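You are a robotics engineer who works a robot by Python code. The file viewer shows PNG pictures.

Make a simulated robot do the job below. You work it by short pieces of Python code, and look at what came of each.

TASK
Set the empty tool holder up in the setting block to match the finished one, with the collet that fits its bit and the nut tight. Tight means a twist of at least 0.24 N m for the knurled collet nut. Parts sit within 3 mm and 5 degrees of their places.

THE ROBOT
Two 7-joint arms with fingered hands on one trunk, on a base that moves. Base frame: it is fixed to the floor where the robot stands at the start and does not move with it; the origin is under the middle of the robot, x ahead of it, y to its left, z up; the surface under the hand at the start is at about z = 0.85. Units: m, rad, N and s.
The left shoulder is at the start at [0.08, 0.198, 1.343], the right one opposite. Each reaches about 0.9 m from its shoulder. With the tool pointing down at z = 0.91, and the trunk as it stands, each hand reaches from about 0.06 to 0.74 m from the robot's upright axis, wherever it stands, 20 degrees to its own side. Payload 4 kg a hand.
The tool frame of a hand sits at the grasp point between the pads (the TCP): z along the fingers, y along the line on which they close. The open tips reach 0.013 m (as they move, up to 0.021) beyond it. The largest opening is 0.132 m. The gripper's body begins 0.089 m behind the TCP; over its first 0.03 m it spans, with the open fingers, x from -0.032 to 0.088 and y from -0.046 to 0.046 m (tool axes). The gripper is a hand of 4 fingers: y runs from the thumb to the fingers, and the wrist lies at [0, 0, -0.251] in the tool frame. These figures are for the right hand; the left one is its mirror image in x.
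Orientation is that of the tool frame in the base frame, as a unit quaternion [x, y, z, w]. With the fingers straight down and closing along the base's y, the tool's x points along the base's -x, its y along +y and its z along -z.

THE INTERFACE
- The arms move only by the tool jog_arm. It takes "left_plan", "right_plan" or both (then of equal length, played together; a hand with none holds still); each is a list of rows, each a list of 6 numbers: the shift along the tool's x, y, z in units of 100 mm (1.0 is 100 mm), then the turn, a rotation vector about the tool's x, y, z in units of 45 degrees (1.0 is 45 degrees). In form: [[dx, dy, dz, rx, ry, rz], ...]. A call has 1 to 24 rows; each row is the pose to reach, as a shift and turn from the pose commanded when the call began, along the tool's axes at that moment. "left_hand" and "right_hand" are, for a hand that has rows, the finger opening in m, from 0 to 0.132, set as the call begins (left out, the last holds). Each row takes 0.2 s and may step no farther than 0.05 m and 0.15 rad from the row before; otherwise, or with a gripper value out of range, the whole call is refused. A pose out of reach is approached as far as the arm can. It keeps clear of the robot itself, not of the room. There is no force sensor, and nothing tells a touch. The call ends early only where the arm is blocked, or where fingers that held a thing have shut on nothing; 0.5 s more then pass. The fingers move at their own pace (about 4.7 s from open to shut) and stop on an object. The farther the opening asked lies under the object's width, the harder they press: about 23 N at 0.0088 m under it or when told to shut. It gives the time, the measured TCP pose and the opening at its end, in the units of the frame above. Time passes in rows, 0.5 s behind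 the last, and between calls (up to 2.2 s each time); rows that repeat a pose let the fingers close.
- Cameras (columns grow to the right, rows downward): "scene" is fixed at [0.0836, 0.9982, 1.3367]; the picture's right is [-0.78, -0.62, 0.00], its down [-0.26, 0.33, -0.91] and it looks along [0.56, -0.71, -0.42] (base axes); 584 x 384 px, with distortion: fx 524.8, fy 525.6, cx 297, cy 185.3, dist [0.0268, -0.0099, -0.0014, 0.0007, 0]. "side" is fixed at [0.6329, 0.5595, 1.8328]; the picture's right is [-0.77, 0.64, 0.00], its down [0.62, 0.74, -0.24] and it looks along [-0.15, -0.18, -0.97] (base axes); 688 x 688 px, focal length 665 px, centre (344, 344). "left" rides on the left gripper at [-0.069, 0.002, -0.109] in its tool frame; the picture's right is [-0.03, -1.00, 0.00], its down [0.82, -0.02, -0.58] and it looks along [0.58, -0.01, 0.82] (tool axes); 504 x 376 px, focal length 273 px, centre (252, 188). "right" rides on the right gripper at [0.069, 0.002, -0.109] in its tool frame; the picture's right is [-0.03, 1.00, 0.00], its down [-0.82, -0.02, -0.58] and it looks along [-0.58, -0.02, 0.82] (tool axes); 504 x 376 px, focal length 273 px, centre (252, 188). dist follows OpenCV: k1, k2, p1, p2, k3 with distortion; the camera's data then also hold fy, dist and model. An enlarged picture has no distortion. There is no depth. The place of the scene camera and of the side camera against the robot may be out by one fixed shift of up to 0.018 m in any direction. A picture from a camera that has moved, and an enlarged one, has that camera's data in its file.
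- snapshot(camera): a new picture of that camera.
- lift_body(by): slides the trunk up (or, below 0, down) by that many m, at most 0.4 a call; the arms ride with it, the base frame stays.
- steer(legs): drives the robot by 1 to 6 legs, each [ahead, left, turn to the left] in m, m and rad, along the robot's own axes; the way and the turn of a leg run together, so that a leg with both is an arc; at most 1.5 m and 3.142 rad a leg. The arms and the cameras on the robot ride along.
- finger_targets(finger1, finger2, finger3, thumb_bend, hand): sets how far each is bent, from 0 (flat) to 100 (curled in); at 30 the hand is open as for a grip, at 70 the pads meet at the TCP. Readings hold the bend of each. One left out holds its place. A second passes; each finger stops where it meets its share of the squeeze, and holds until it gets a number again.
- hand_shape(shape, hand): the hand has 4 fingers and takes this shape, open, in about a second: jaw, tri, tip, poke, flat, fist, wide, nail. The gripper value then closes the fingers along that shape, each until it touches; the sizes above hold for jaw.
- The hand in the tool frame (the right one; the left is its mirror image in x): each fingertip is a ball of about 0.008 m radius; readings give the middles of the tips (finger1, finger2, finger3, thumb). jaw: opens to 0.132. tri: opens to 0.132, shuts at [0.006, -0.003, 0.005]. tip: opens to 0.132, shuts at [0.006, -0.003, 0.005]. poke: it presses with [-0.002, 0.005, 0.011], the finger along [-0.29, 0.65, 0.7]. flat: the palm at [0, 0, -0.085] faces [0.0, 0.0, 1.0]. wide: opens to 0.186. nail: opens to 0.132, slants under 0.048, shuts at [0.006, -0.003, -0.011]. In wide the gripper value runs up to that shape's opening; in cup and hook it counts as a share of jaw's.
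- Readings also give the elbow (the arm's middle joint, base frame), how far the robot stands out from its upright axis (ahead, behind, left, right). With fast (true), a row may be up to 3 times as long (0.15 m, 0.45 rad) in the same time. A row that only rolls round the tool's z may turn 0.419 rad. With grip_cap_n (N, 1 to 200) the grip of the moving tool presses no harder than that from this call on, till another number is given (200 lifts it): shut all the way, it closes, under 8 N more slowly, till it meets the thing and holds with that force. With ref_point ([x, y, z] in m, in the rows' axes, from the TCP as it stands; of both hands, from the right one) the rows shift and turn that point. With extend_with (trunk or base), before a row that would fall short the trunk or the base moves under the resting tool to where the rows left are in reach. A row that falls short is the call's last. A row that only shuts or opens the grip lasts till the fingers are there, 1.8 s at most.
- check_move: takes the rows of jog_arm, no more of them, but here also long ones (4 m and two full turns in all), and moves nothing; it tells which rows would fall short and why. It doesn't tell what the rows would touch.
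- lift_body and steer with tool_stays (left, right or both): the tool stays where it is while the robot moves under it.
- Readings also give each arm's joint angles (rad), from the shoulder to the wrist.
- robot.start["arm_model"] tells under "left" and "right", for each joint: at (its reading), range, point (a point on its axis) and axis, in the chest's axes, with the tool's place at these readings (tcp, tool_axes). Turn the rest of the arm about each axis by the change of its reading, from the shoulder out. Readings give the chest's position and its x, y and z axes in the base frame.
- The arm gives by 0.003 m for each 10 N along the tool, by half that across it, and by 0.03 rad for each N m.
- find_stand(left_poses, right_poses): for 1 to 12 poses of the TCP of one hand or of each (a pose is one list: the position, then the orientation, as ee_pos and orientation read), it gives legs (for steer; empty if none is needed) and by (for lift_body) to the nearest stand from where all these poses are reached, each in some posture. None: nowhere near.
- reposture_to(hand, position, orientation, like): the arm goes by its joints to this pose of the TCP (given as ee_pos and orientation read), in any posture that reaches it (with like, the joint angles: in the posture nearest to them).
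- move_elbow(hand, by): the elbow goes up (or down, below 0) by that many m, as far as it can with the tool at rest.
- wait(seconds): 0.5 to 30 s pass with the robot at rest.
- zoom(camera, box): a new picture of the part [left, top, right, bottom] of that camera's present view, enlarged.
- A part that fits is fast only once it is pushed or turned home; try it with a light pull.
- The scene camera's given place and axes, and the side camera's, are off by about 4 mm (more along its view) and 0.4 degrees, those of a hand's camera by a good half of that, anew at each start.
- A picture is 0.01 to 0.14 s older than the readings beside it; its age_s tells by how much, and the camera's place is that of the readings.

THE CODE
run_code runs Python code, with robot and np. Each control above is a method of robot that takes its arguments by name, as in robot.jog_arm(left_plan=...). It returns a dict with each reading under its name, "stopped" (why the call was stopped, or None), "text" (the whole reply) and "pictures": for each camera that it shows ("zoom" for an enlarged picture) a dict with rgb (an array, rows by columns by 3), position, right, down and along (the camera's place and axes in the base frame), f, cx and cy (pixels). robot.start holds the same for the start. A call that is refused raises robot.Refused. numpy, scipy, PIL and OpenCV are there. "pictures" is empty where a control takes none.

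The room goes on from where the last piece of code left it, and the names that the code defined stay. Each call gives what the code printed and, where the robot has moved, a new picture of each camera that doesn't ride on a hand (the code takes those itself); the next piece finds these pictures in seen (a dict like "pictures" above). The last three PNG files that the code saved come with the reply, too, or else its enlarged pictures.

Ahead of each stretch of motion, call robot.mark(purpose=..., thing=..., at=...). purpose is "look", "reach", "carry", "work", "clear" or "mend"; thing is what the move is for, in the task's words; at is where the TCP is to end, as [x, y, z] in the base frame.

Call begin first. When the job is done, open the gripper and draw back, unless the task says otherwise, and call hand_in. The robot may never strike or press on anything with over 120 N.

Request:
begin()

```text
The code runs in /workdir/runs/start0.
time: 0.0
left_ee_pos: [0.1727, 0.4745, 0.986]
left_orientation: [0.0, 1.0, -0.001, -0.001]
left_gripper_width: 0.1319
left_shape: jaw
left_bend: [30.0, 30.0, 30.0, 30.0]
left_fingertips: [[-0.0177, 0.0743, 0.0048], [0.0182, 0.0736, 0.005], [0.0181, -0.074, 0.0053], [-0.0178, -0.0742, 0.0049]]
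left_joint angles: [1.253, -0.876, 1.55, 1.388, 1.848, 2.859, 2.164]
left_elbow: [0.0803, 0.1992, 1.1255]
right_ee_pos: [0.6326, 0.0666, 1.0872]
right_orientation: [-0.001, 1.0, 0.0, 0.0]
right_gripper_width: 0.1321
right_shape: jaw
right_bend: [30.0, 30.0, 30.0, 30.0]
right_fingertips: [[0.0177, 0.074, 0.0046], [-0.0182, 0.0739, 0.0048], [-0.0177, -0.0744, 0.0056], [0.0172, -0.0741, 0.005]]
right_joint angles: [-0.447, 1.161, -0.042, 0.916, 1.932, 2.768, 0.808]
right_elbow: [0.3709, -0.0589, 1.2333]
trunk travel left (down, up): [-0.752, 0.088]
robot x, y, heading: [0.0032, 0.0012, 0.004]
stands out: [0.694, 0.275, 0.558, 0.287]
chest position: [0.0028, 0.0033, 1.3426]
chest axes: [[1.0, 0.0, -0.0021], [0.0, 1.0, -0.0013], [0.0021, 0.0013, 1.0]]
at 0 s; pictures: scene, side
```

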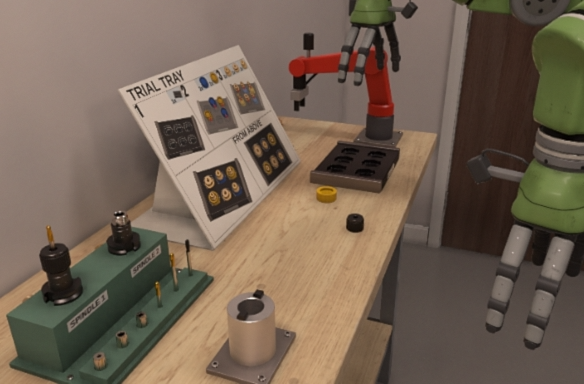

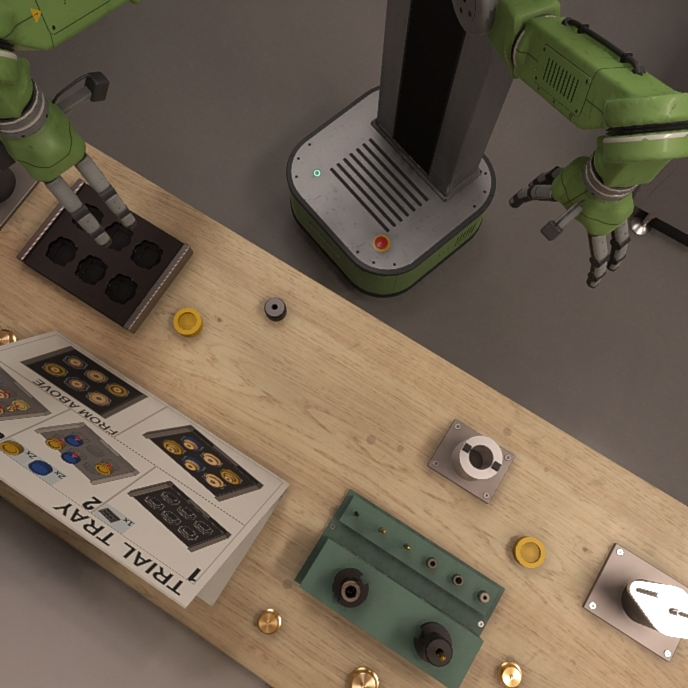

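```python
from PIL import Image
import json
print(robot.start.keys())
print(json.dumps(robot.start['arm_model'])[:3000])
def save(p,name):
    Image.fromarray(np.asarray(p['rgb']).astype(np.uint8)).save(name)
def Z(cam,box,name):
    r=robot.zoom(camera=cam,box=box)
    p=r['pictures']['zoom']
    save(p,name)
    return p
z1=Z('scene',[0,190,230,384],'z1.png')
z2=Z('side',[280,470,520,688],'z2.png')
z3=Z('scene',[190,270,310,384],'z3.png')
for k,v in z1.items():
    print(k, v if k!='rgb' else v.shape)
print({k:(v if k!='rgb' else v.shape) for k,v in robot.start['pictures']['scene'].items()})
print({k:(v if k!='rgb' else v.shape) for k,v in robot.start['pictures']['side'].items()})
```

```text
dict_keys(['stopped', 'text', 'time', 'left_ee_pos', 'left_orientation', 'left_gripper_width', 'left_shape', 'left_bend', 'left_fingertips', 'left_joint angles', 'left_elbow', 'right_ee_pos', 'right_orientation', 'right_gripper_width', 'right_shape', 'right_bend', 'right_fingertips', 'right_joint angles', 'right_elbow', 'trunk travel left (down, up)', 'robot x, y, heading', 'stands out', 'chest position', 'chest axes', 'pictures', 'arm_model'])
{"left": {"at": [1.25384, -0.87633, 1.54968, 1.38736, 1.84848, 2.85955, 2.16473], "range": [[-1.8675, 1.8675], [-1.15192, 2.16421], [-0.45379, 1.65806], [0.03491, 2.56563], [-2.86234, 2.86234], [-2.86234, 2.86234], [-3.00197, 3.00197]], "point": [[0.077, 0.1957, 0.1006], [0.0772, 0.1958, 0.0006], [0.0372, 0.0733, -0.1072], [0.0788, 0.1998, -0.2157], [0.1109, 0.2977, -0.2014], [0.1678, 0.4715, -0.1034], [0.168, 0.4717, -0.1734]], "axis": [[-0.0021, -0.0013, 1.0], [0.9502, -0.3116, 0.0016], [0.9502, -0.3116, 0.0016], [0.9502, -0.3116, 0.0016], [-0.274, -0.8378, -0.4722], [-0.4862, -0.7184, 0.4975], [-0.0032, -0.0016, 1.0]], "slides": [false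, false, false, false, false, false, false], "tcp": [0.1686, 0.4719, -0.3547], "tool_axes": [[-1.0, 0.0001, -0.0032], [0.0001, 1.0, 0.0016], [0.0032, 0.0016, -1.0]]}, "right": {"at": [-0.44646, 1.16134, -0.04206, 0.91717, 1.93243, 2.76757, 0.80809], "range": [[-1.8675, 1.8675], [-1.15192, 2.16421], [-0.45379, 1.65806], [0.03491, 2.56563], [-2.86234, 2.86234], [-2.86234, 2.86234], [-3.00197, 3.00197]], "point": [[0.077, -0.1994, 0.1001], [0.0772, -0.1992, 0.0], [0.2163, -0.1326, -0.0664], [0.3668, -0.0606, -0.1069], [0.4601, -0.0159, -0.095], [0.6271, 0.064, -0.0014], [0.6274, 0.0641, -0.0714]], "axis": [[0.0021, 0.0013, -1.0], [0.4318, -0.902, -0.0002], [0.4318, -0.902, -0.0002], [0.4318, -0.902, -0.0002], [0.805, 0.3852, 0.4511], [0.5999, 0.6269, -0.4971], [0.0033, 0.0017, -1.0]], "slides": [false, false, false, false, false, false, false], "tcp": [0.628, 0.0644, -0.2528], "tool_axes": [[-1.0, -0.0001, -0.0033], [-0.0001, 1.0, 0.0017], [0.0033, 0.0017, -1.0]]}}
position [0.0836 0.9982 1.3367]
right [-0.7839 -0.6209  0.    ]
down [-0.2627  0.3316 -0.9061]
along [ 0.5626 -0.7103 -0.423 ]
f 1045.6
cx 600.2
cy -9.5
age_s 0.124
rgb (385, 584, 3)
{'position': array([0.0836, 0.9982, 1.3367]), 'right': array([-0.7839, -0.6209,  0.    ]), 'down': array([-0.2627,  0.3316, -0.9061]), 'along': array([ 0.5626, -0.7103, -0.423 ]), 'f': 524.8, 'cx': 297.0, 'cy': 185.3, 'fy': 525.6, 'dist': array([ 0.0268, -0.0099, -0.0014,  0.0007,  0.    ]), 'model': 'radial', 'age_s': 0.124, 'rgb': (384, 584, 3)}
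{'position': array([0.6329, 0.5595, 1.8328]), 'right': array([-0.7661,  0.6428,  0.    ]), 'down': array([ 0.6244,  0.7442, -0.2375]), 'along': array([-0.1526, -0.1819, -0.9714]), 'f': 664.8, 'cx': 344.0, 'cy': 344.0, 'age_s': 0.104, 'rgb': (688, 688, 3)}
at 0 s; pictures: z1.png, z2.png, z3.png
```

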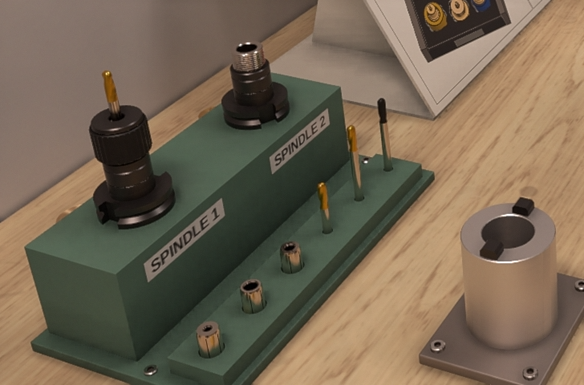

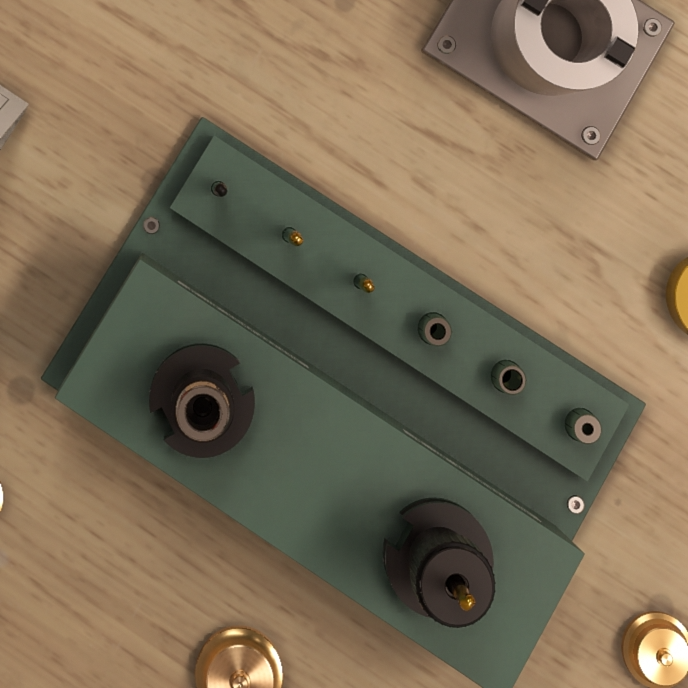

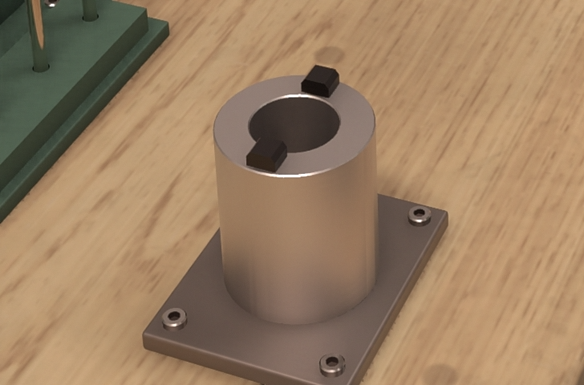

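```python
s_fin=Z('scene',[10,215,110,312],'z1.png')
s_emp=Z('scene',[75,200,172,264],'z2.png')
s_bits=Z('scene',[120,230,230,312],'z3.png')
for p in (s_fin,s_emp,s_bits): print(p['f'],p['cx'],p['cy'],p['rgb'].shape)
```

```text
2092.0 1201.0 -118.2 (385, 584, 3)
3166.5 1336.0 -89.0 (385, 584, 3)
2471.0 865.4 -210.2 (385, 584, 3)
at 0 s; pictures: z1.png, z2.png, z3.png
```

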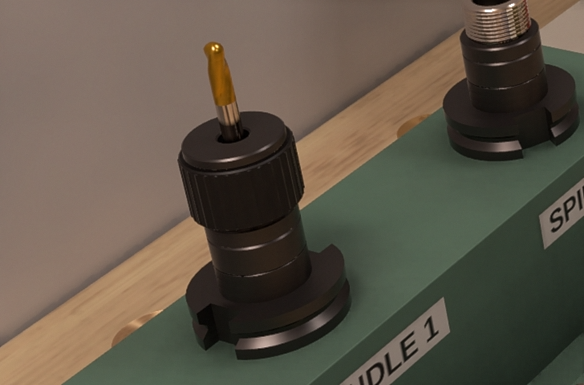

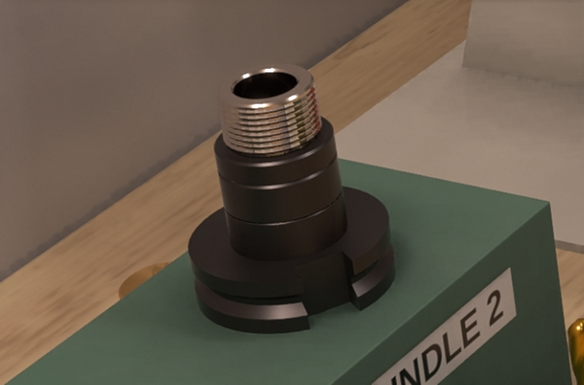

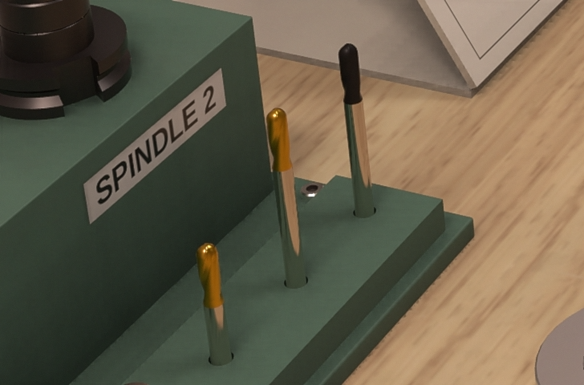

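```python
s_col=Z('scene',[75,305,172,375],'z1.png')
s_nut=Z('scene',[306,190,403,254],'z2.png')
d_nut=Z('side',[218,252,332,366],'z3.png')
for p in (s_col,s_nut,d_nut): print(p['f'],p['cx'],p['cy'],p['rgb'].shape)
```

```text
2899.5 1247.0 -658.6 (385, 584, 3)
3162.4 -54.2 -28.5 (385, 584, 3)
4012.3 760.4 555.2 (688, 688, 3)
at 0 s; pictures: z1.png, z2.png, z3.png
```

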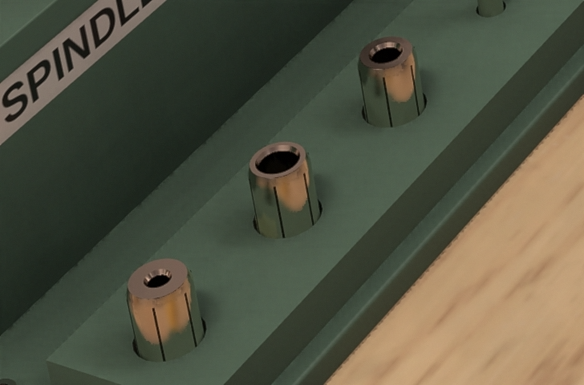

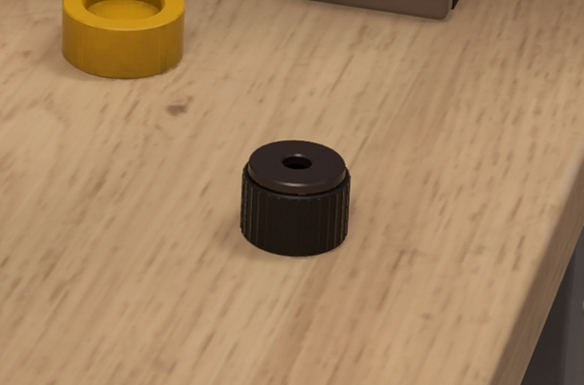

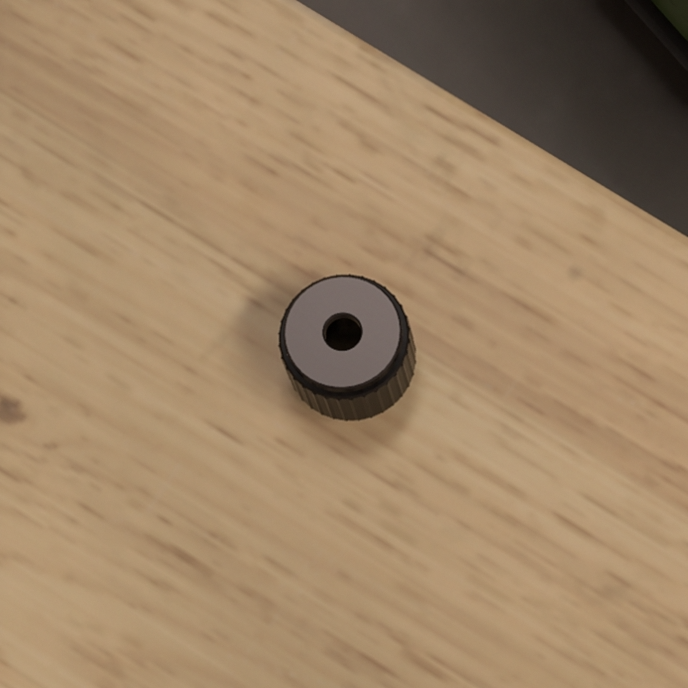

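```python
d_blk=Z('side',[416,404,530,518],'z1.png')
d_emp=Z('side',[310,500,424,614],'z2.png')
d_fin=Z('side',[395,555,509,669],'z3.png')
for p in (d_blk,d_emp,d_fin): print(p['f'],p['cx'],p['cy'],p['rgb'].shape)
```

```text
4012.3 -434.5 -362.1 (688, 688, 3)
4012.3 205.2 -941.5 (688, 688, 3)
4012.3 -307.8 -1273.4 (688, 688, 3)
at 0 s; pictures: z1.png, z2.png, z3.png
```

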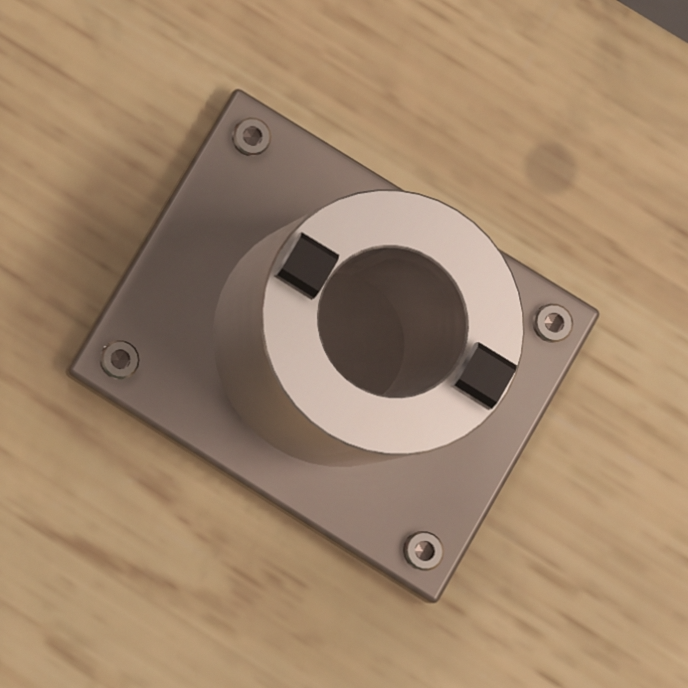

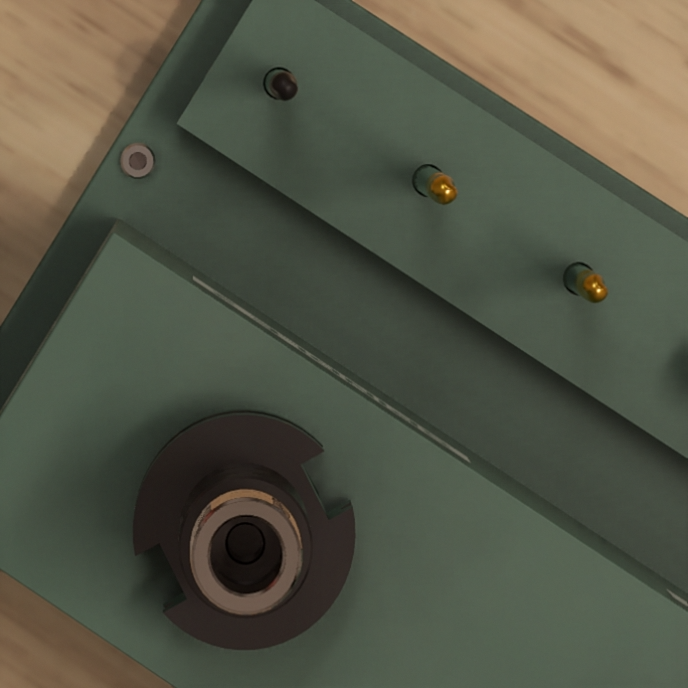

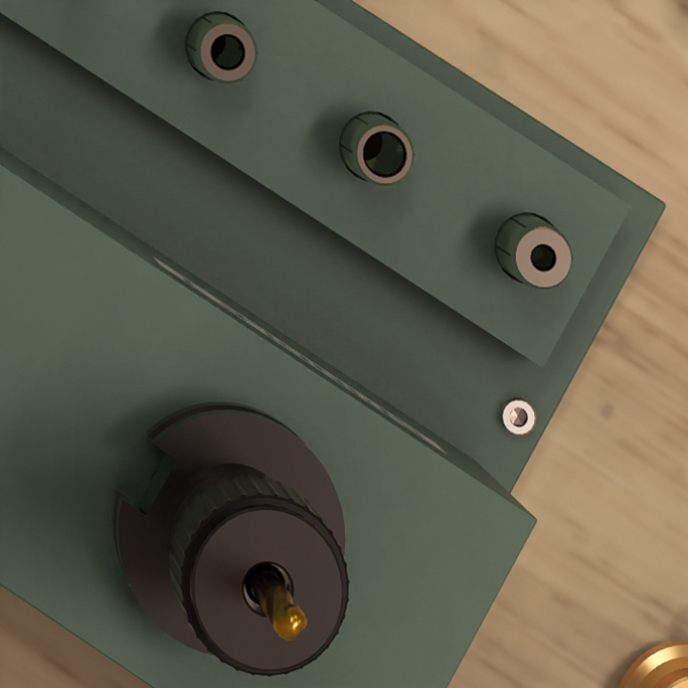

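```python
import cv2
from scipy.spatial.transform import Rotation as Rot
from scipy.optimize import least_squares
np.set_printoptions(precision=4,suppress=True,linewidth=150)
def ray(p,u,v):
    x=(u-p['cx'])/p['f']; y=(v-p['cy'])/p.get('fy',p['f'])
    if 'dist' in p and p['dist'] is not None:
        K=np.array([[p['f'],0,p['cx']],[0,p.get('fy',p['f']),p['cy']],[0,0,1]])
        x,y=cv2.undistortPoints(np.array([[[u,v]]],float),K,np.array(p['dist'],float))[0,0]
    d=np.array(p['right'])*x+np.array(p['down'])*y+np.array(p['along'])
    return np.array(p['position'],float),d/np.linalg.norm(d)
def proj(p,P):
    P=np.atleast_2d(P)-np.array(p['position'])
    z=P@np.array(p['along']); x=P@np.array(p['right'])/z; y=P@np.array(p['down'])/z
    if 'dist' in p and p['dist'] is not None:
        k1,k2,p1,p2,k3=p['dist']; r2=x*x+y*y; k=1+k1*r2+k2*r2*r2+k3*r2**3
        x,y=x*k+2*p1*x*y+p2*(r2+2*x*x), y*k+p1*(r2+2*y*y)+2*p2*x*y
    return np.squeeze(np.stack([x*p['f']+p['cx'],y*p.get('fy',p['f'])+p['cy']],1))
def tri(*obs):
    A=np.zeros((3,3));b=np.zeros(3);rs=[]
    for p,u,v in obs:
        o,d=ray(p,u,v);M=np.eye(3)-np.outer(d,d);A+=M;b+=M@o;rs.append((o,M))
    P=np.linalg.solve(A,b)
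    return P,[round(float(np.linalg.norm(M@(P-o)))*1000,2) for o,M in rs]
def onz(p,u,v,z):
    o,d=ray(p,u,v);return o+d*(z-o[2])/d[2]
T={}
T['blk_top']=tri((z3,294.5,124),(d_blk,393,321.5))
T['key_far']=tri((z3,321,73),(d_blk,308,265))
T['key_near']=tri((z3,266,148),(d_blk,486,376))
T['scr1']=tri((z3,419,213),(d_blk,252,135))
T['scr2']=tri((z3,174,316),(d_blk,424,550))
T['scr3']=tri((z3,332,362),(d_blk,554,322))
T['emp_top']=tri((s_emp,265.5,85),(d_emp,246,554))
T['bit_black']=tri((s_bits,348,51),(d_emp,285,86))
T['bit_long']=tri((s_bits,276,116),(d_emp,444,189))
T['bit_short']=tri((s_bits,207,251),(d_emp,595,289))
T['hole_black']=tri((s_bits,364.5,211),(d_emp,280,83))
T['hole_long']=tri((s_bits,296.5,282),(d_emp,429,181))
T['hole_short']=tri((s_bits,221,358),(d_emp,579,279))
T['col_mid']=tri((s_col,385.5,51),(d_fin,228,52))
T['col_big']=tri((s_col,277.5,160),(d_fin,384.5,154))
T['col_small']=tri((s_col,157.5,278),(d_fin,543.5,258))
T['fin_nut']=tri((s_fin,232,138),(d_fin,268,588))
T['fin_tip']=tri((s_fin,212.5,50),(d_fin,291,624))
T['nut_top']=tri((s_nut,296.5,162),(d_nut,342.5,331.5))
for k,v in T.items(): print(k,v)
hl=robot.snapshot(camera='left')['pictures']['left']; save(hl,'z1.png')
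hr=robot.snapshot(camera='right')['pictures']['right']; save(hr,'z2.png')
print({k:(v if k!='rgb' else v.shape) for k,v in hl.items()})
print({k:(v if k!='rgb' else v.shape) for k,v in hr.items()})
```

```text
blk_top (array([0.4503, 0.6278, 0.9315]), [1.02, 1.02])
key_far (array([0.4574, 0.6059, 0.9379]), [1.32, 1.32])
key_near (array([0.4438, 0.6491, 0.9373]), [1.12, 1.12])
scr1 (array([0.4331, 0.5785, 0.8667]), [0.84, 0.84])
scr2 (array([0.4678, 0.6763, 0.8669]), [1.05, 1.05])
scr3 (array([0.4081, 0.6574, 0.8671]), [1.0, 1.0])
emp_top (array([0.6901, 0.6401, 0.9847]), [1.28, 1.28])
bit_black (array([0.6252, 0.5772, 0.9353]), [1.21, 1.21])
bit_long (array([0.613 , 0.6157, 0.9354]), [1.12, 1.12])
bit_short (array([0.6008, 0.6541, 0.9136]), [1.4, 1.4])
hole_black (array([0.6252, 0.5772, 0.8752]), [1.21, 1.21])
hole_long (array([0.613 , 0.6157, 0.875 ]), [1.41, 1.41])
hole_short (array([0.6009, 0.6542, 0.8753]), [1.33, 1.33])
col_mid (array([0.5886, 0.6926, 0.8922]), [1.29, 1.29])
col_big (array([0.5764, 0.7311, 0.8918]), [1.29, 1.29])
col_small (array([0.5641, 0.7695, 0.8923]), [1.38, 1.38])
fin_nut (array([0.6533, 0.7559, 0.9969]), [1.25, 1.25])
fin_tip (array([0.6533, 0.7559, 1.0276]), [1.39, 1.39])
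nut_top (array([0.5253, 0.2699, 0.8782]), [0.5, 0.5])
{'position': array([0.2414, 0.4753, 1.0946]), 'right': array([ 0.0253, -0.9997,  0.0009]), 'down': array([-0.8155, -0.0201,  0.5783]), 'along': array([-0.5781, -0.0153, -0.8157]), 'f': 273.3, 'cx': 252.0, 'cy': 188.0, 'age_s': 0.039, 'rgb': (376, 504, 3)}
{'position': array([0.5638, 0.0692, 1.1965]), 'right': array([ 0.0261,  0.9997, -0.0012]), 'down': array([ 0.8163, -0.0206,  0.5773]), 'along': array([ 0.577 , -0.0161, -0.8166]), 'f': 273.3, 'cx': 252.0, 'cy': 188.0, 'age_s': 0.054, 'rgb': (376, 504, 3)}
at 0 s; pictures: z1.png, z2.png
```

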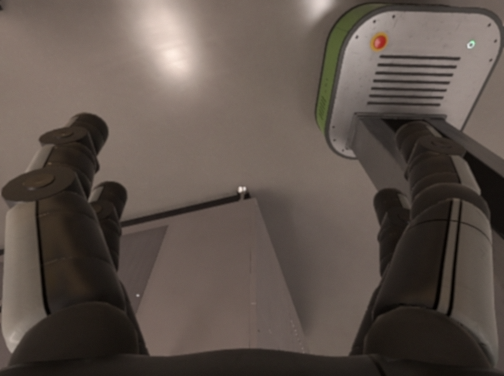

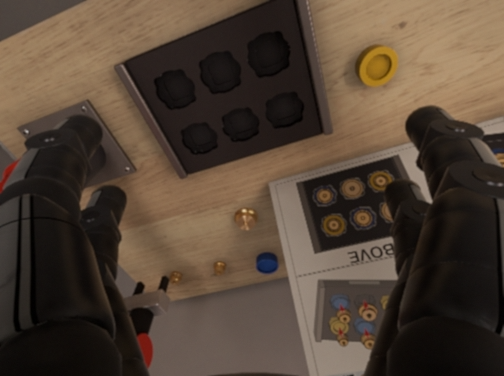

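```python
def ZA(cam,box,n=4):
    ps=[robot.zoom(camera=cam,box=box)['pictures']['zoom'] for _ in range(n)]
    p=dict(ps[0]);p['rgb']=np.mean([np.asarray(q['rgb'],float) for q in ps],0);return p
def crop(p,u,v,w,h,s,gamma=1.0,gain=1.0):
    # returns a picture dict for an up-scaled crop centred on u,v
    u0=int(round(u-w/2));v0=int(round(v-h/2))
    M=np.array([[s,0,-u0*s+(s-1)/2],[0,s,-v0*s+(s-1)/2]],float)
    im=cv2.warpAffine(np.asarray(p['rgb'],np.float32),M,(int(w*s),int(h*s)),flags=cv2.INTER_CUBIC)
    im=np.clip(255*np.clip(im*gain/255,0,1)**gamma,0,255)
    q=dict(p);q['rgb']=im;q['f']=p['f']*s;q['cx']=(p['cx']-u0)*s+(s-1)/2;q['cy']=(p['cy']-v0)*s+(s-1)/2
    if 'fy' in p:q['fy']=p['fy']*s
    return q
d_emp=ZA('side',[310,500,424,614],6)
c=crop(d_emp,246,550,140,140,5,0.8,4); save(c,'z1.png')
for z in (0.9847,0.975,0.965,0.955,0.945,0.935):
    P=onz(d_emp,246,554,0.9847);P[2]=z;print(z,proj(c,P))
sb=ZA('scene',[125,236,222,300],4); save(sb,'z2.png')
sf=ZA('scene',[5,218,102,282],4); save(sf,'z3.png')
print(robot.wait.__doc__)
```

```text
0.9847 [351.7892 373.8586]
0.975 [349.4174 343.8949]
0.965 [347.0293 313.7259]
0.955 [344.6972 284.264 ]
0.945 [342.419  255.4846]
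0.935 [340.1931 227.3641]
None
at 0 s; pictures: z1.png, z2.png, z3.png
```

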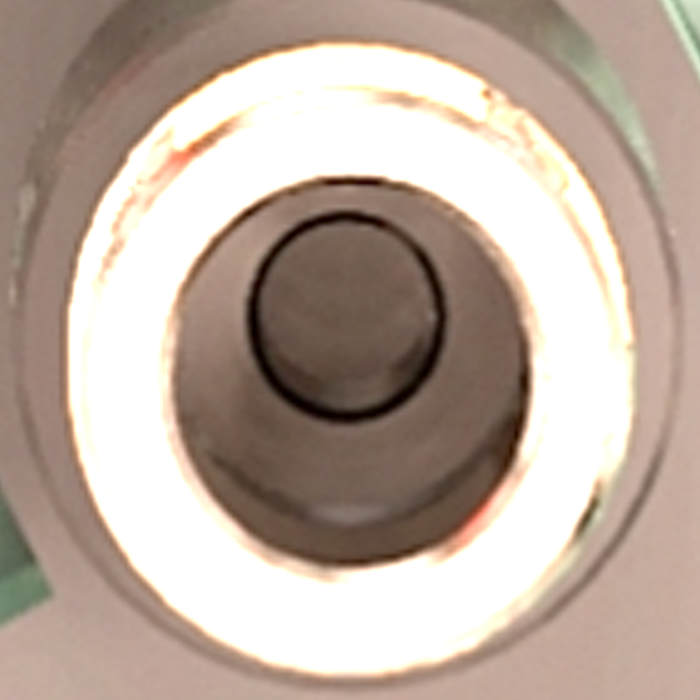

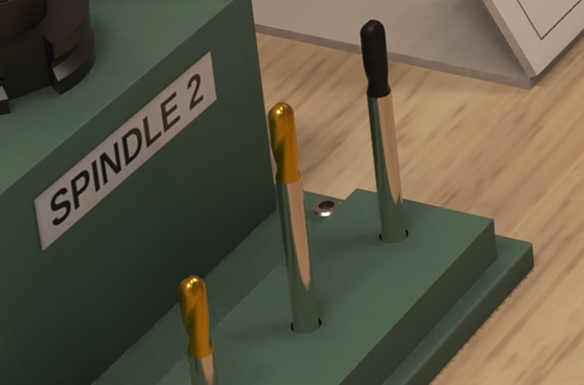

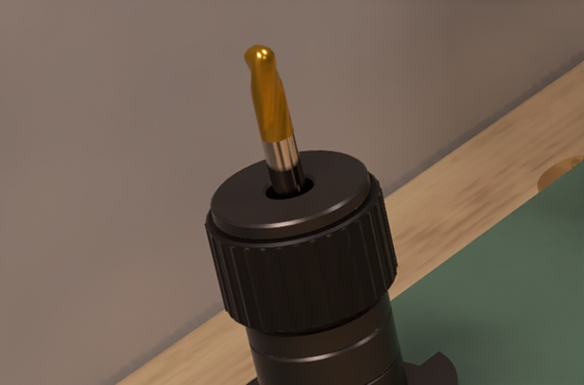

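```python
c=crop(d_emp,246,545,80,80,8,1,1); g=c['rgb'].mean(2); g=np.clip((g-8)/(26-8),0,1)*255
Image.fromarray(g.astype(np.uint8)).save('z1.png')
side=robot.start['pictures']['side']; scene=robot.start['pictures']['scene']
for uv in [(90,143),(688,497),(288,485),(189,607),(55,332),(213,605)]:
    print(uv,onz(side,*uv,0.855))
print('card corners',tri((side,288,485),(scene,213,247)),tri((side,189,607),(scene,119,90)),tri((side,55,332),(scene,298,164)))
print('base',[onz(side,*uv,0.2) for uv in [(290,175),(350,268),(400,272),(493,180),(380,90)]])
def depth(p,P): return (np.array(P)-p['position'])@p['along']
def mmpx(p,P): return depth(p,P)/p['f']*1000
print('mm/px bits',mmpx(sb,T['bit_long'][0]+[0,0,-0.03]),mmpx(sb,T['bit_black'][0]+[0,0,-0.03]),mmpx(sb,T['bit_short'][0]+[0,0,-0.02]),'fin',mmpx(sf,T['fin_nut'][0]+[0,0,0.008]))
sc=ZA('scene',[75,308,172,372],4)
cs=[]
for k in ('col_small','col_mid','col_big'):
    u,v=proj(sc,T[k][0]); cs.append(crop(sc,u+5,v+30,110,140,4)['rgb']); print(k,mmpx(sc,T[k][0])/4)
Image.fromarray(np.hstack(cs).astype(np.uint8)).save('z2.png')
a=crop(sb,292,180,80,180,4)['rgb'];b=crop(sf,272,122,80,180,4)['rgb'];c2=crop(sb,378,100,80,180,4)['rgb'];d=crop(sb,197,350,80,180,4)['rgb']
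Image.fromarray(np.hstack([b,a,d,c2]).astype(np.uint8)).save('z3.png')
```

```text
(90, 143) [ 0.58   -0.1497  0.855 ]
(688, 497) [0.2466 0.8663 0.855 ]
(288, 485) [0.6754 0.4847 0.855 ]
(189, 607) [0.8835 0.5252 0.855 ]
(55, 332) [0.8039 0.0795 0.855 ]
(213, 605) [0.8565 0.5444 0.855 ]
card corners (array([0.6747, 0.4846, 0.8609]), [0.66, 0.66]) (array([0.8142, 0.5328, 1.1206]), [2.08, 2.08]) (array([0.8068, 0.0776, 0.8474]), [2.32, 2.32])
base [array([ 0.1864, -0.1992,  0.2   ]), array([0.2336, 0.1079, 0.2   ]), array([0.1412, 0.1998, 0.2   ]), array([-0.2227,  0.1634,  0.2   ]), array([-0.1693, -0.2404,  0.2   ])]
mm/px bits 0.23777804992202684 0.24862710334869356 0.22856580911080693 fin 0.19935945828280632
col_small 0.048946582845263376
col_mid 0.05434140450690897
col_big 0.05165711719447783
at 0 s; pictures: z1.png, z2.png, z3.png
```

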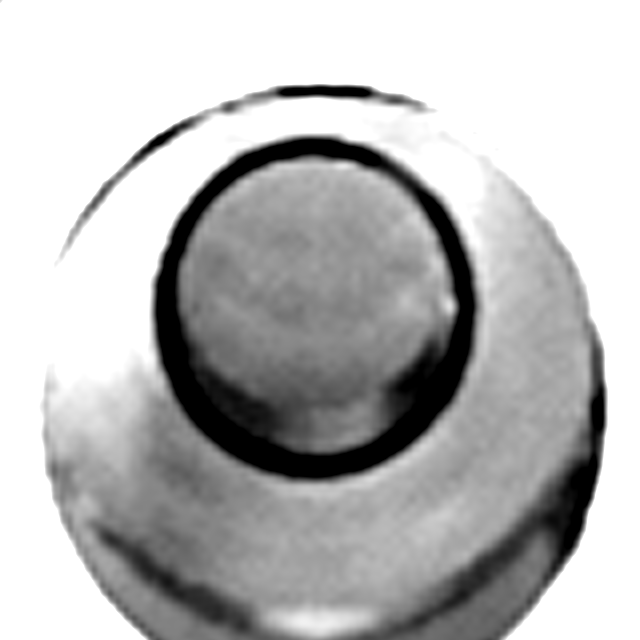

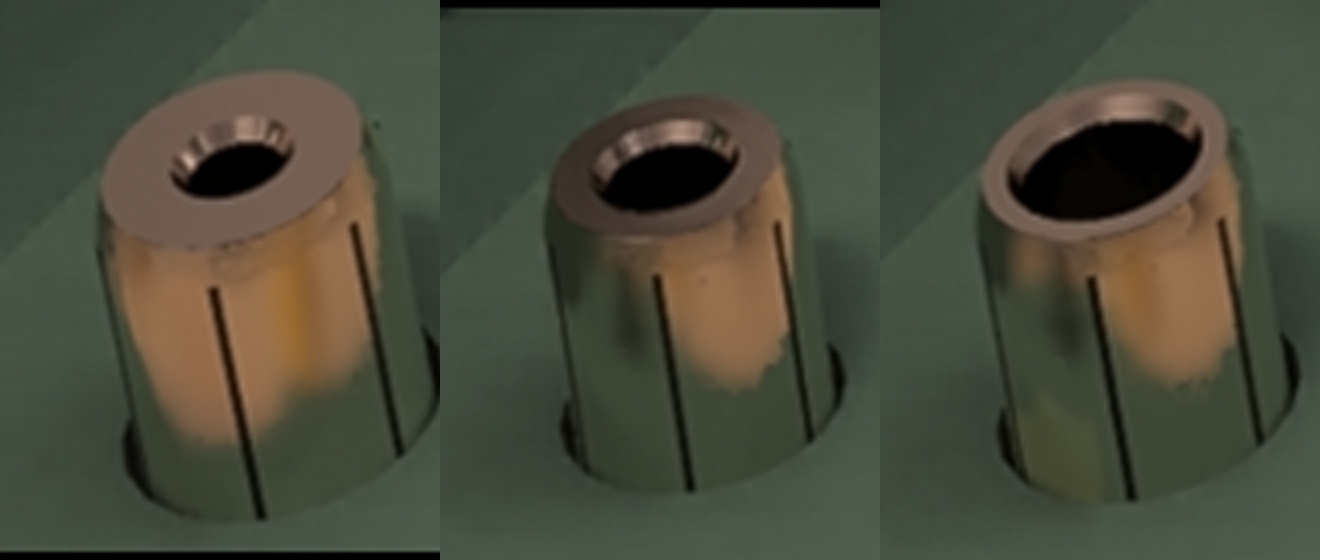

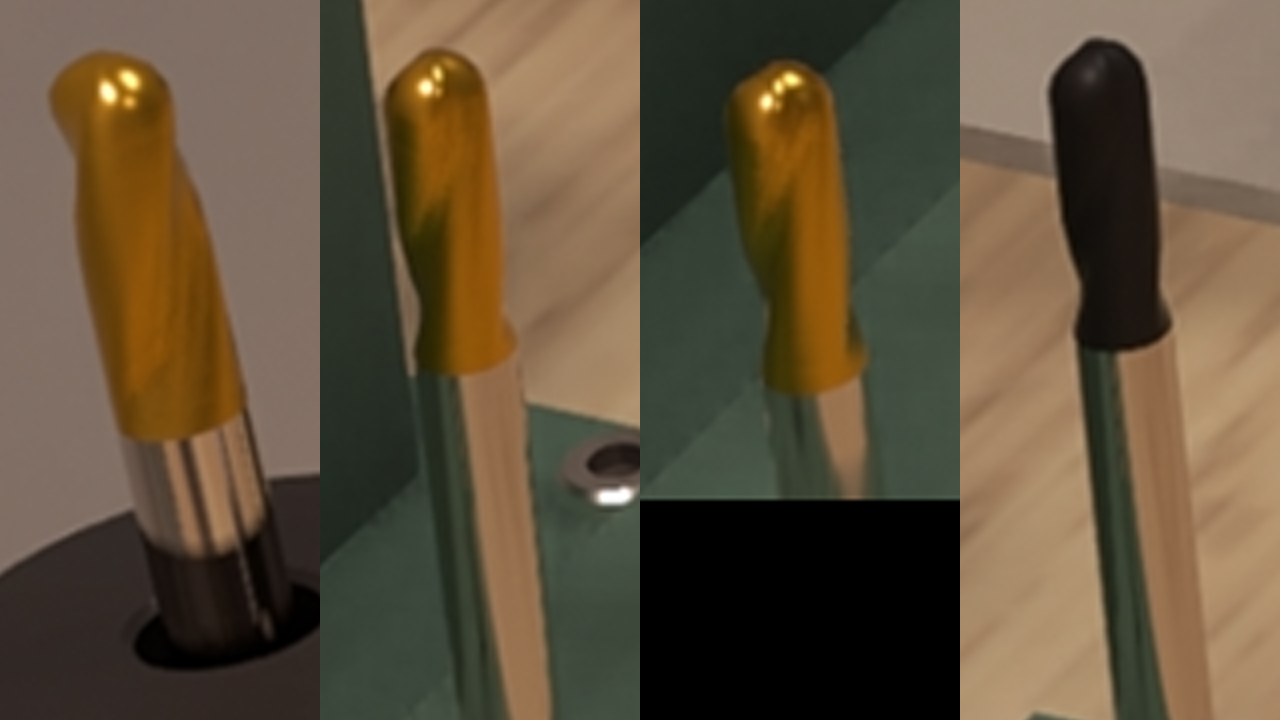

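```python
R0=robot.start
def pose(r,h='right'):
    return np.array(r[h+'_ee_pos'],float),Rot.from_quat(r[h+'_orientation'])
def tips(r,h='right'):
    p,R=pose(r,h);return p+R.apply(np.array(r[h+'_fingertips']))
def draw(p,pts=(),circs=(),lines=(),col=(0,255,0),name=None):
    im=np.ascontiguousarray(np.clip(p['rgb'],0,255).astype(np.uint8))
    for P in pts:
        u,v=proj(p,P);cv2.drawMarker(im,(int(round(u)),int(round(v))),col,cv2.MARKER_CROSS,8,1)
    for cc in circs:
        C,r=cc[:2];t=np.linspace(0,2*np.pi,48,endpoint=False)
        o=np.stack([r*np.cos(t),r*np.sin(t),0*t],1)
        if len(cc)>2:o=cc[2].apply(o)
        for u,v in proj(p,np.array(C)+o):
            cv2.circle(im,(int(round(u*16)),int(round(v*16))),12,col,-1,cv2.LINE_AA,4)
    for A,B in lines:
        a,b=proj(p,np.array([A,B]));cv2.line(im,tuple(int(round(x*16)) for x in a),tuple(int(round(x*16)) for x in b),col,1,cv2.LINE_AA,4)
    if name:Image.fromarray(im).save(name)
    return im
def drawballs(p,Ps,r=0.008,name=None):
    im=draw(p,Ps)
    for P in Ps:
        d=P-p['position'];d/=np.linalg.norm(d);R=Rot.align_vectors([d],[[0,0,1]])[0]
        q=dict(p);q['rgb']=im;im=draw(q,circs=[(P,r,R)])
    if name:Image.fromarray(im).save(name)
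    return im
sl=ZA('scene',[440,265,584,360],2);drawballs(sl,tips(R0,'left'),name='z1.png')
dr=ZA('side',[35,150,149,264],2);drawballs(dr,tips(R0,'right'),name='z2.png')
sr=ZA('scene',[322,28,419,92],2);drawballs(sr,tips(R0,'right'),name='z3.png')
print(R0['right_orientation'],R0['right_ee_pos'])
```

```text
[-0.001, 1.0, 0.0, 0.0] [0.6326, 0.0666, 1.0872]
at 0 s; pictures: z1.png, z2.png, z3.png
```

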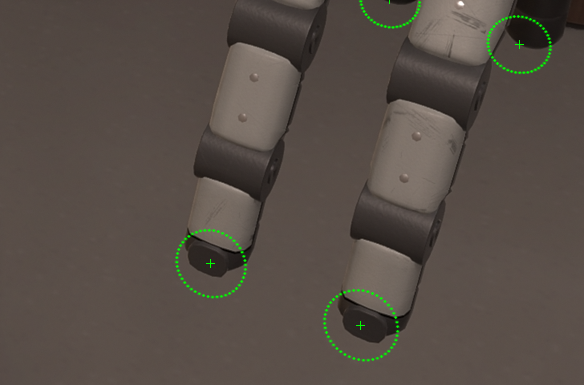

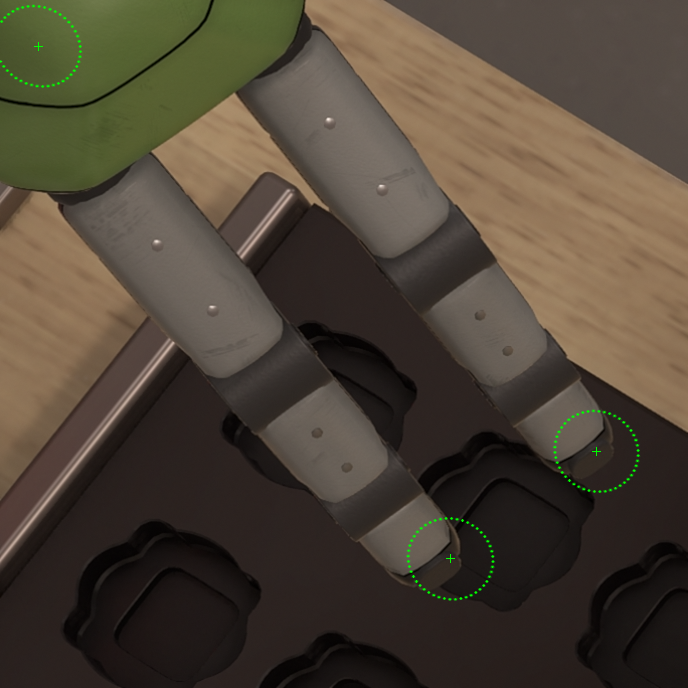

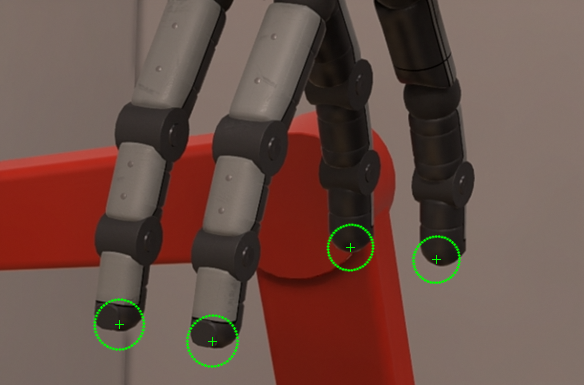

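```python
s_emp=ZA('scene',[75,200,172,264],4)
E=T['emp_top'][0]
print('slot corners',tri((s_emp,305,279),(d_emp,351,500)),tri((s_emp,357,270),(d_emp,323,447)))
print('rack top corner',tri((s_emp,549,202),(d_emp,115,233)))
zf=0.945
a=onz(d_emp,337,473.5,zf);b=onz(d_emp,150.5,583.5,zf);print(a,b,np.degrees(np.arctan2(*(a-b)[[1,0]])))
a=onz(d_emp,314.5,491.5,zf);b=onz(d_emp,173,572,zf);print(a,b,np.degrees(np.arctan2(*(a-b)[[1,0]])))
a=onz(d_blk,308,265,0.9375);b=onz(d_blk,486,376,0.9375);print(np.degrees(np.arctan2(*(b-a)[[1,0]])))
def closest(p,u,v,P):
    o,d=ray(p,u,v);return o+d*((P-o)@d)
Es=closest(s_emp,265.5,85,E)
c=crop(s_emp,290,200,260,300,3,0.6,1.3)
prof=[(0,0.0108),(0,0.0078),(-0.0145,0.012),(-0.0155,0.014),(-0.044,0.014),(-0.044,0.025),(-0.058,0.025)]
draw(c,circs=[(Es+[0,0,z],r) for z,r in prof],name='z1.png')
Ed=closest(d_emp,246,554,E)
c=crop(d_emp,246,535,280,280,3,0.6,1.3)
draw(c,circs=[(Ed+[0,0,z],r) for z,r in prof],name='z2.png')
s_nut=ZA('scene',[306,190,403,254],4)
Ns=closest(s_nut,296.5,162,T['nut_top'][0])
c=crop(s_nut,296,198,160,160,5,0.6,1.3)
nprof=[(0,0.0048),(0,0.0145),(-0.004,0.0165),(-0.024,0.0165)]
draw(c,circs=[(Ns+[0,0,z],r) for z,r in nprof],name='z3.png')
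```

```text
slot corners (array([0.6692, 0.6501, 0.9443]), [1.06, 1.06]) (array([0.6667, 0.6382, 0.9419]), [1.43, 1.43])
rack top corner (array([0.6733, 0.5771, 0.9302]), [1.24, 1.24])
[0.6686 0.645  0.945 ] [0.7125 0.6366 0.945 ] 169.10014493946233
[0.6745 0.6447 0.945 ] [0.7074 0.6379 0.945 ] 168.2265929203052
107.56173405627104
at 0 s; pictures: z1.png, z2.png, z3.png
```

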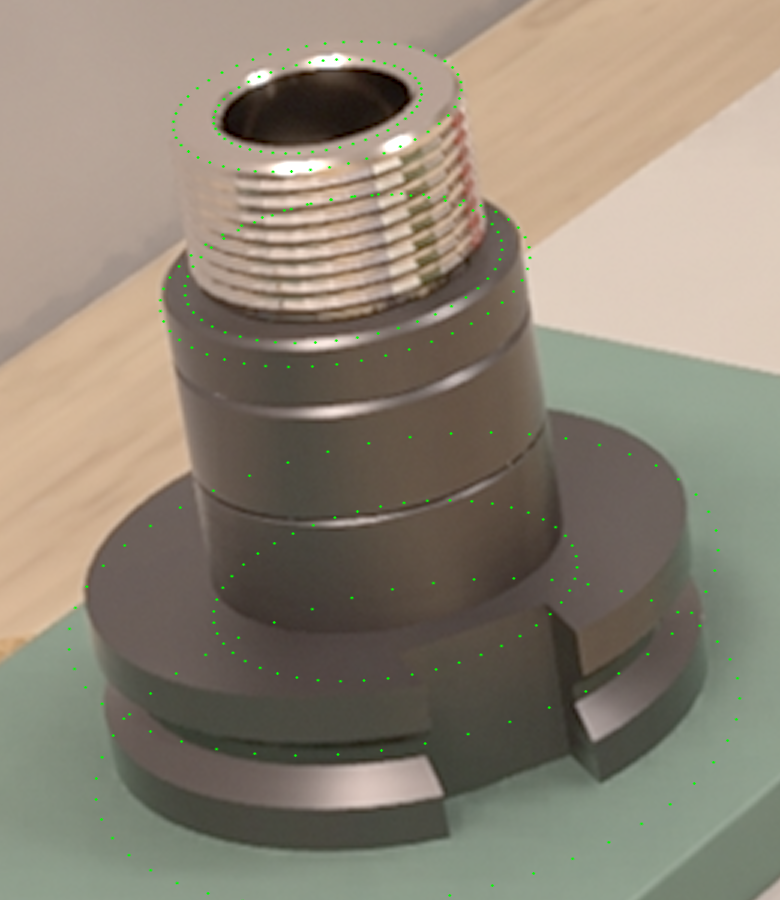

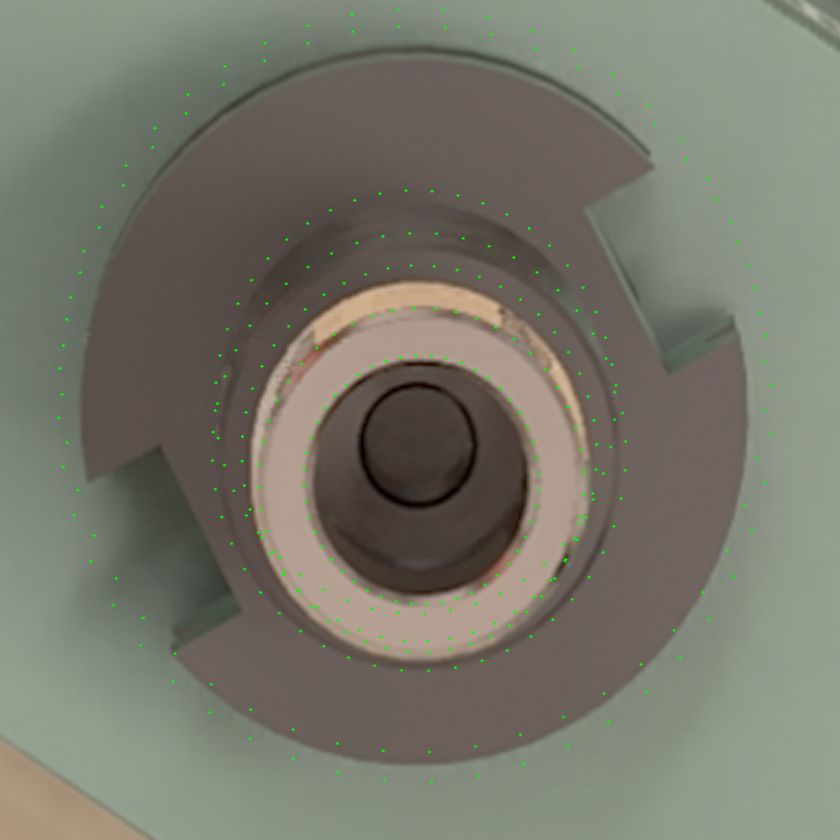

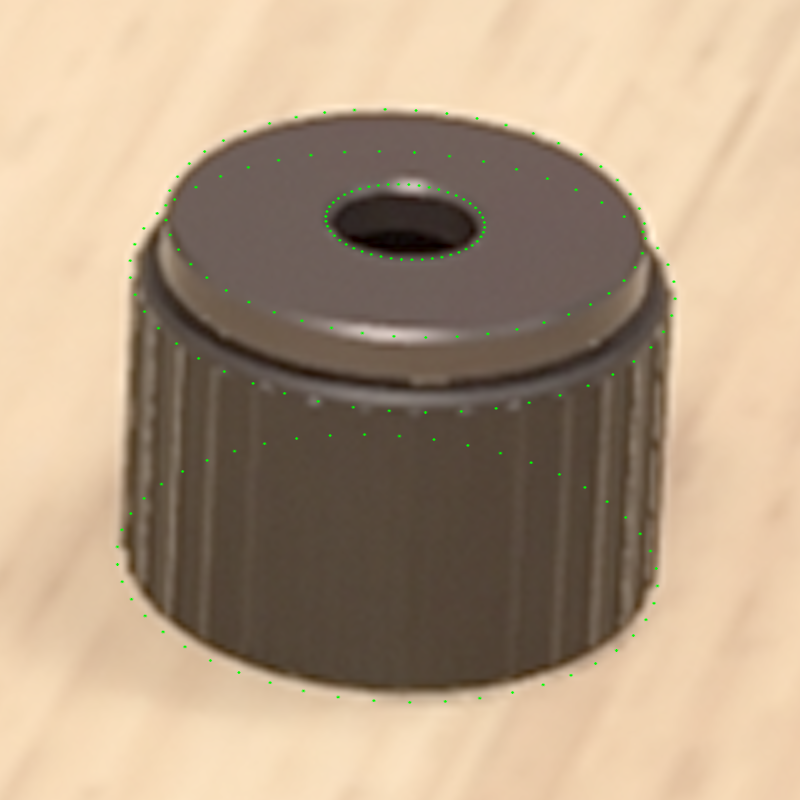

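```python
print('caster',onz(side,638,228,0.04),onz(side,688,240,0.04),onz(hl,243,191,0.04),onz(hl,120,220,0.04),onz(hl,305,350,0.04))
AM=robot.start['arm_model']['right']
def fk(q,full=False):
    pts=[np.array(x,float) for x in AM['point']];ax=[np.array(x,float)/np.linalg.norm(x) for x in AM['axis']]
    tcp=np.array(AM['tcp']);Rm=np.array(AM['tool_axes']).T
    for i in range(7):
        R=Rot.from_rotvec(ax[i]*(q[i]-AM['at'][i]))
        for j in range(i+1,7):
            pts[j]=pts[i]+R.apply(pts[j]-pts[i]);ax[j]=R.apply(ax[j])
        tcp=pts[i]+R.apply(tcp-pts[i]);Rm=R.as_matrix()@Rm
    return (tcp,Rm,pts) if full else (tcp,Rm)
def down(psi): return Rot.from_euler('z',psi,degrees=True)*Rot.from_quat([0,1,0,0])
rng=np.array(AM['range'])
def ik(P,R,stand,q0,cz=1.3426):
    Rz=Rot.from_euler('z',stand[2],degrees=True)
    Pl=Rz.inv().apply(np.array(P)-[stand[0],stand[1],cz]);Rl=Rz.inv()*R
    def f(q):
        t,Rm=fk(q);return np.r_[(t-Pl)*10,(Rot.from_matrix(Rm)*Rl.inv()).as_rotvec(),(q-q0)*0.003]
    s=least_squares(f,np.clip(q0,rng[:,0]+.01,rng[:,1]-.01),bounds=(rng[:,0],rng[:,1]));return s.x,np.linalg.norm(s.fun[:6])
poses=[([0.690,0.640,1.05],72),([0.690,0.640,0.956],72),([0.450,0.628,1.05],11),([0.450,0.628,0.956],11),([0.6,0.70,0.89],20),([0.625,0.62,0.92],20),([0.525,0.27,0.866],60),([0.45,0.628,0.985],120),([0.45,0.628,0.985],-60)]
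for st in [(0.06,0.42,25),(0.04,0.44,30),(0.05,0.46,22)]:
    print(st);q=np.array(AM['at'])
    for P,psi in poses:
        q,e=ik(P,down(psi),st,q);print('  ',P,psi,q.round(2),round(e,4))
print(robot.find_stand(right_poses=[list(P)+list(down(psi).as_quat()) for P,psi in poses]))
zz=ZA('side',[440,100,688,400],1);save(crop(zz,344,344,688,688,1,0.7,1.2),'z1.png')
zz=ZA('scene',[300,200,584,384],1);save(crop(zz,292,192,584,384,1.5,0.7,1.2),'z2.png')
```

```text
caster [-0.5245  0.5065  0.04  ] [-0.6081  0.6253  0.04  ] [-0.5246  0.498   0.04  ] [-0.725   1.1308  0.04  ] [-2.1157 -0.0179  0.04  ]
(0.06, 0.42, 25)
   [0.69, 0.64, 1.05] 72 [-0.22  1.02  0.07  0.91  2.03  2.65 -0.13] 0.0
   [0.69, 0.64, 0.956] 72 [-0.22  0.98 -0.06  0.86  2.34  2.24  0.17] 0.0
   [0.45, 0.628, 1.05] 11 [-0.55  1.72 -0.45  0.03  2.01  2.68  1.23] 0.775
   [0.45, 0.628, 0.956] 11 [-0.55  1.58 -0.45  0.03  2.33  2.25  1.55] 0.6856
   [0.6, 0.7, 0.89] 20 [-0.4   1.56 -0.45  0.03  2.73  1.44  1.64] 0.0783
   [0.625, 0.62, 0.92] 20 [-0.27  1.6  -0.45  0.03  2.63  1.69  1.41] 0.2472
   [0.525, 0.27, 0.866] 60 [ 0.44  1.33 -0.45  0.03  2.34  2.24 -0.28] 0.9474
   [0.45, 0.628, 0.985] 120 [-0.55  1.62 -0.45  0.03  2.25  2.37 -0.43] 0.7178
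   [0.45, 0.628, 0.985] -60 [-0.65  1.61 -0.45  0.03  2.16  2.27 -3.  ] 0.852
(0.04, 0.44, 30)
   [0.69, 0.64, 1.05] 72 [-0.08  0.87  0.29  0.86  1.97  2.72 -0.25] 0.0
   [0.69, 0.64, 0.956] 72 [-0.08  0.84  0.1   0.88  2.29  2.32  0.07] 0.0
   [0.45, 0.628, 1.05] 11 [-0.4  -0.36  1.66  0.8   1.84  2.86  1.01] 0.0486
   [0.45, 0.628, 0.956] 11 [-0.4  -0.31  1.29  0.99  2.07  2.61  1.23] 0.0
   [0.6, 0.7, 0.89] 20 [-0.26  0.52  0.56  0.57  2.46  2.04  1.33] 0.0
   [0.625, 0.62, 0.92] 20 [-0.12  0.3   0.84  0.64  2.35  2.22  1.07] 0.0
   [0.525, 0.27, 0.866] 60 [ 0.64 -0.71  1.29  1.17  2.36  2.2  -0.37] 0.0
   [0.45, 0.628, 0.985] 120 [-0.4  -0.39  1.59  0.74  2.14  2.52 -0.6 ] 0.0
   [0.45, 0.628, 0.985] -60 [-0.4  -0.27  1.3   1.03  1.84  2.86  2.24] 0.0
(0.05, 0.46, 22)
   [0.69, 0.64, 1.05] 72 [-0.21  0.97  0.14  0.89  2.01  2.68 -0.22] 0.0
   [0.69, 0.64, 0.956] 72 [-0.21  0.94 -0.01  0.87  2.32  2.27  0.09] 0.0
   [0.45, 0.628, 1.05] 11 [-0.52 -0.3   1.66  0.72  1.84  2.86  0.99] 0.0244
   [0.45, 0.628, 0.956] 11 [-0.52 -0.28  1.29  0.95  2.09  2.58  1.23] 0.0
   [0.6, 0.7, 0.89] 20 [-0.39  0.58  0.52  0.53  2.48  2.    1.34] 0.0
   [0.625, 0.62, 0.92] 20 [-0.25  0.35  0.8   0.6   2.37  2.19  1.08] 0.0
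   [0.525, 0.27, 0.866] 60 [ 0.49 -0.67  1.3   1.13  2.37  2.19 -0.35] 0.0
   [0.45, 0.628, 0.985] 120 [-0.52 -0.35  1.57  0.71  2.15  2.51 -0.61] 0.0
   [0.45, 0.628, 0.985] -60 [-0.52 -0.23  1.26  1.02  1.84  2.86  2.23] 0.0
{'stopped': None, 'text': 'legs: [[0.225, 0.15, 0.0], [0.0, 0.0, 1.047]]\nby: -0.1', 'legs': [[0.225, 0.15, 0.0], [0.0, 0.0, 1.047]], 'by': -0.1, 'pictures': {}}
at 0 s; pictures: scene, side, z1.png, z2.png
```

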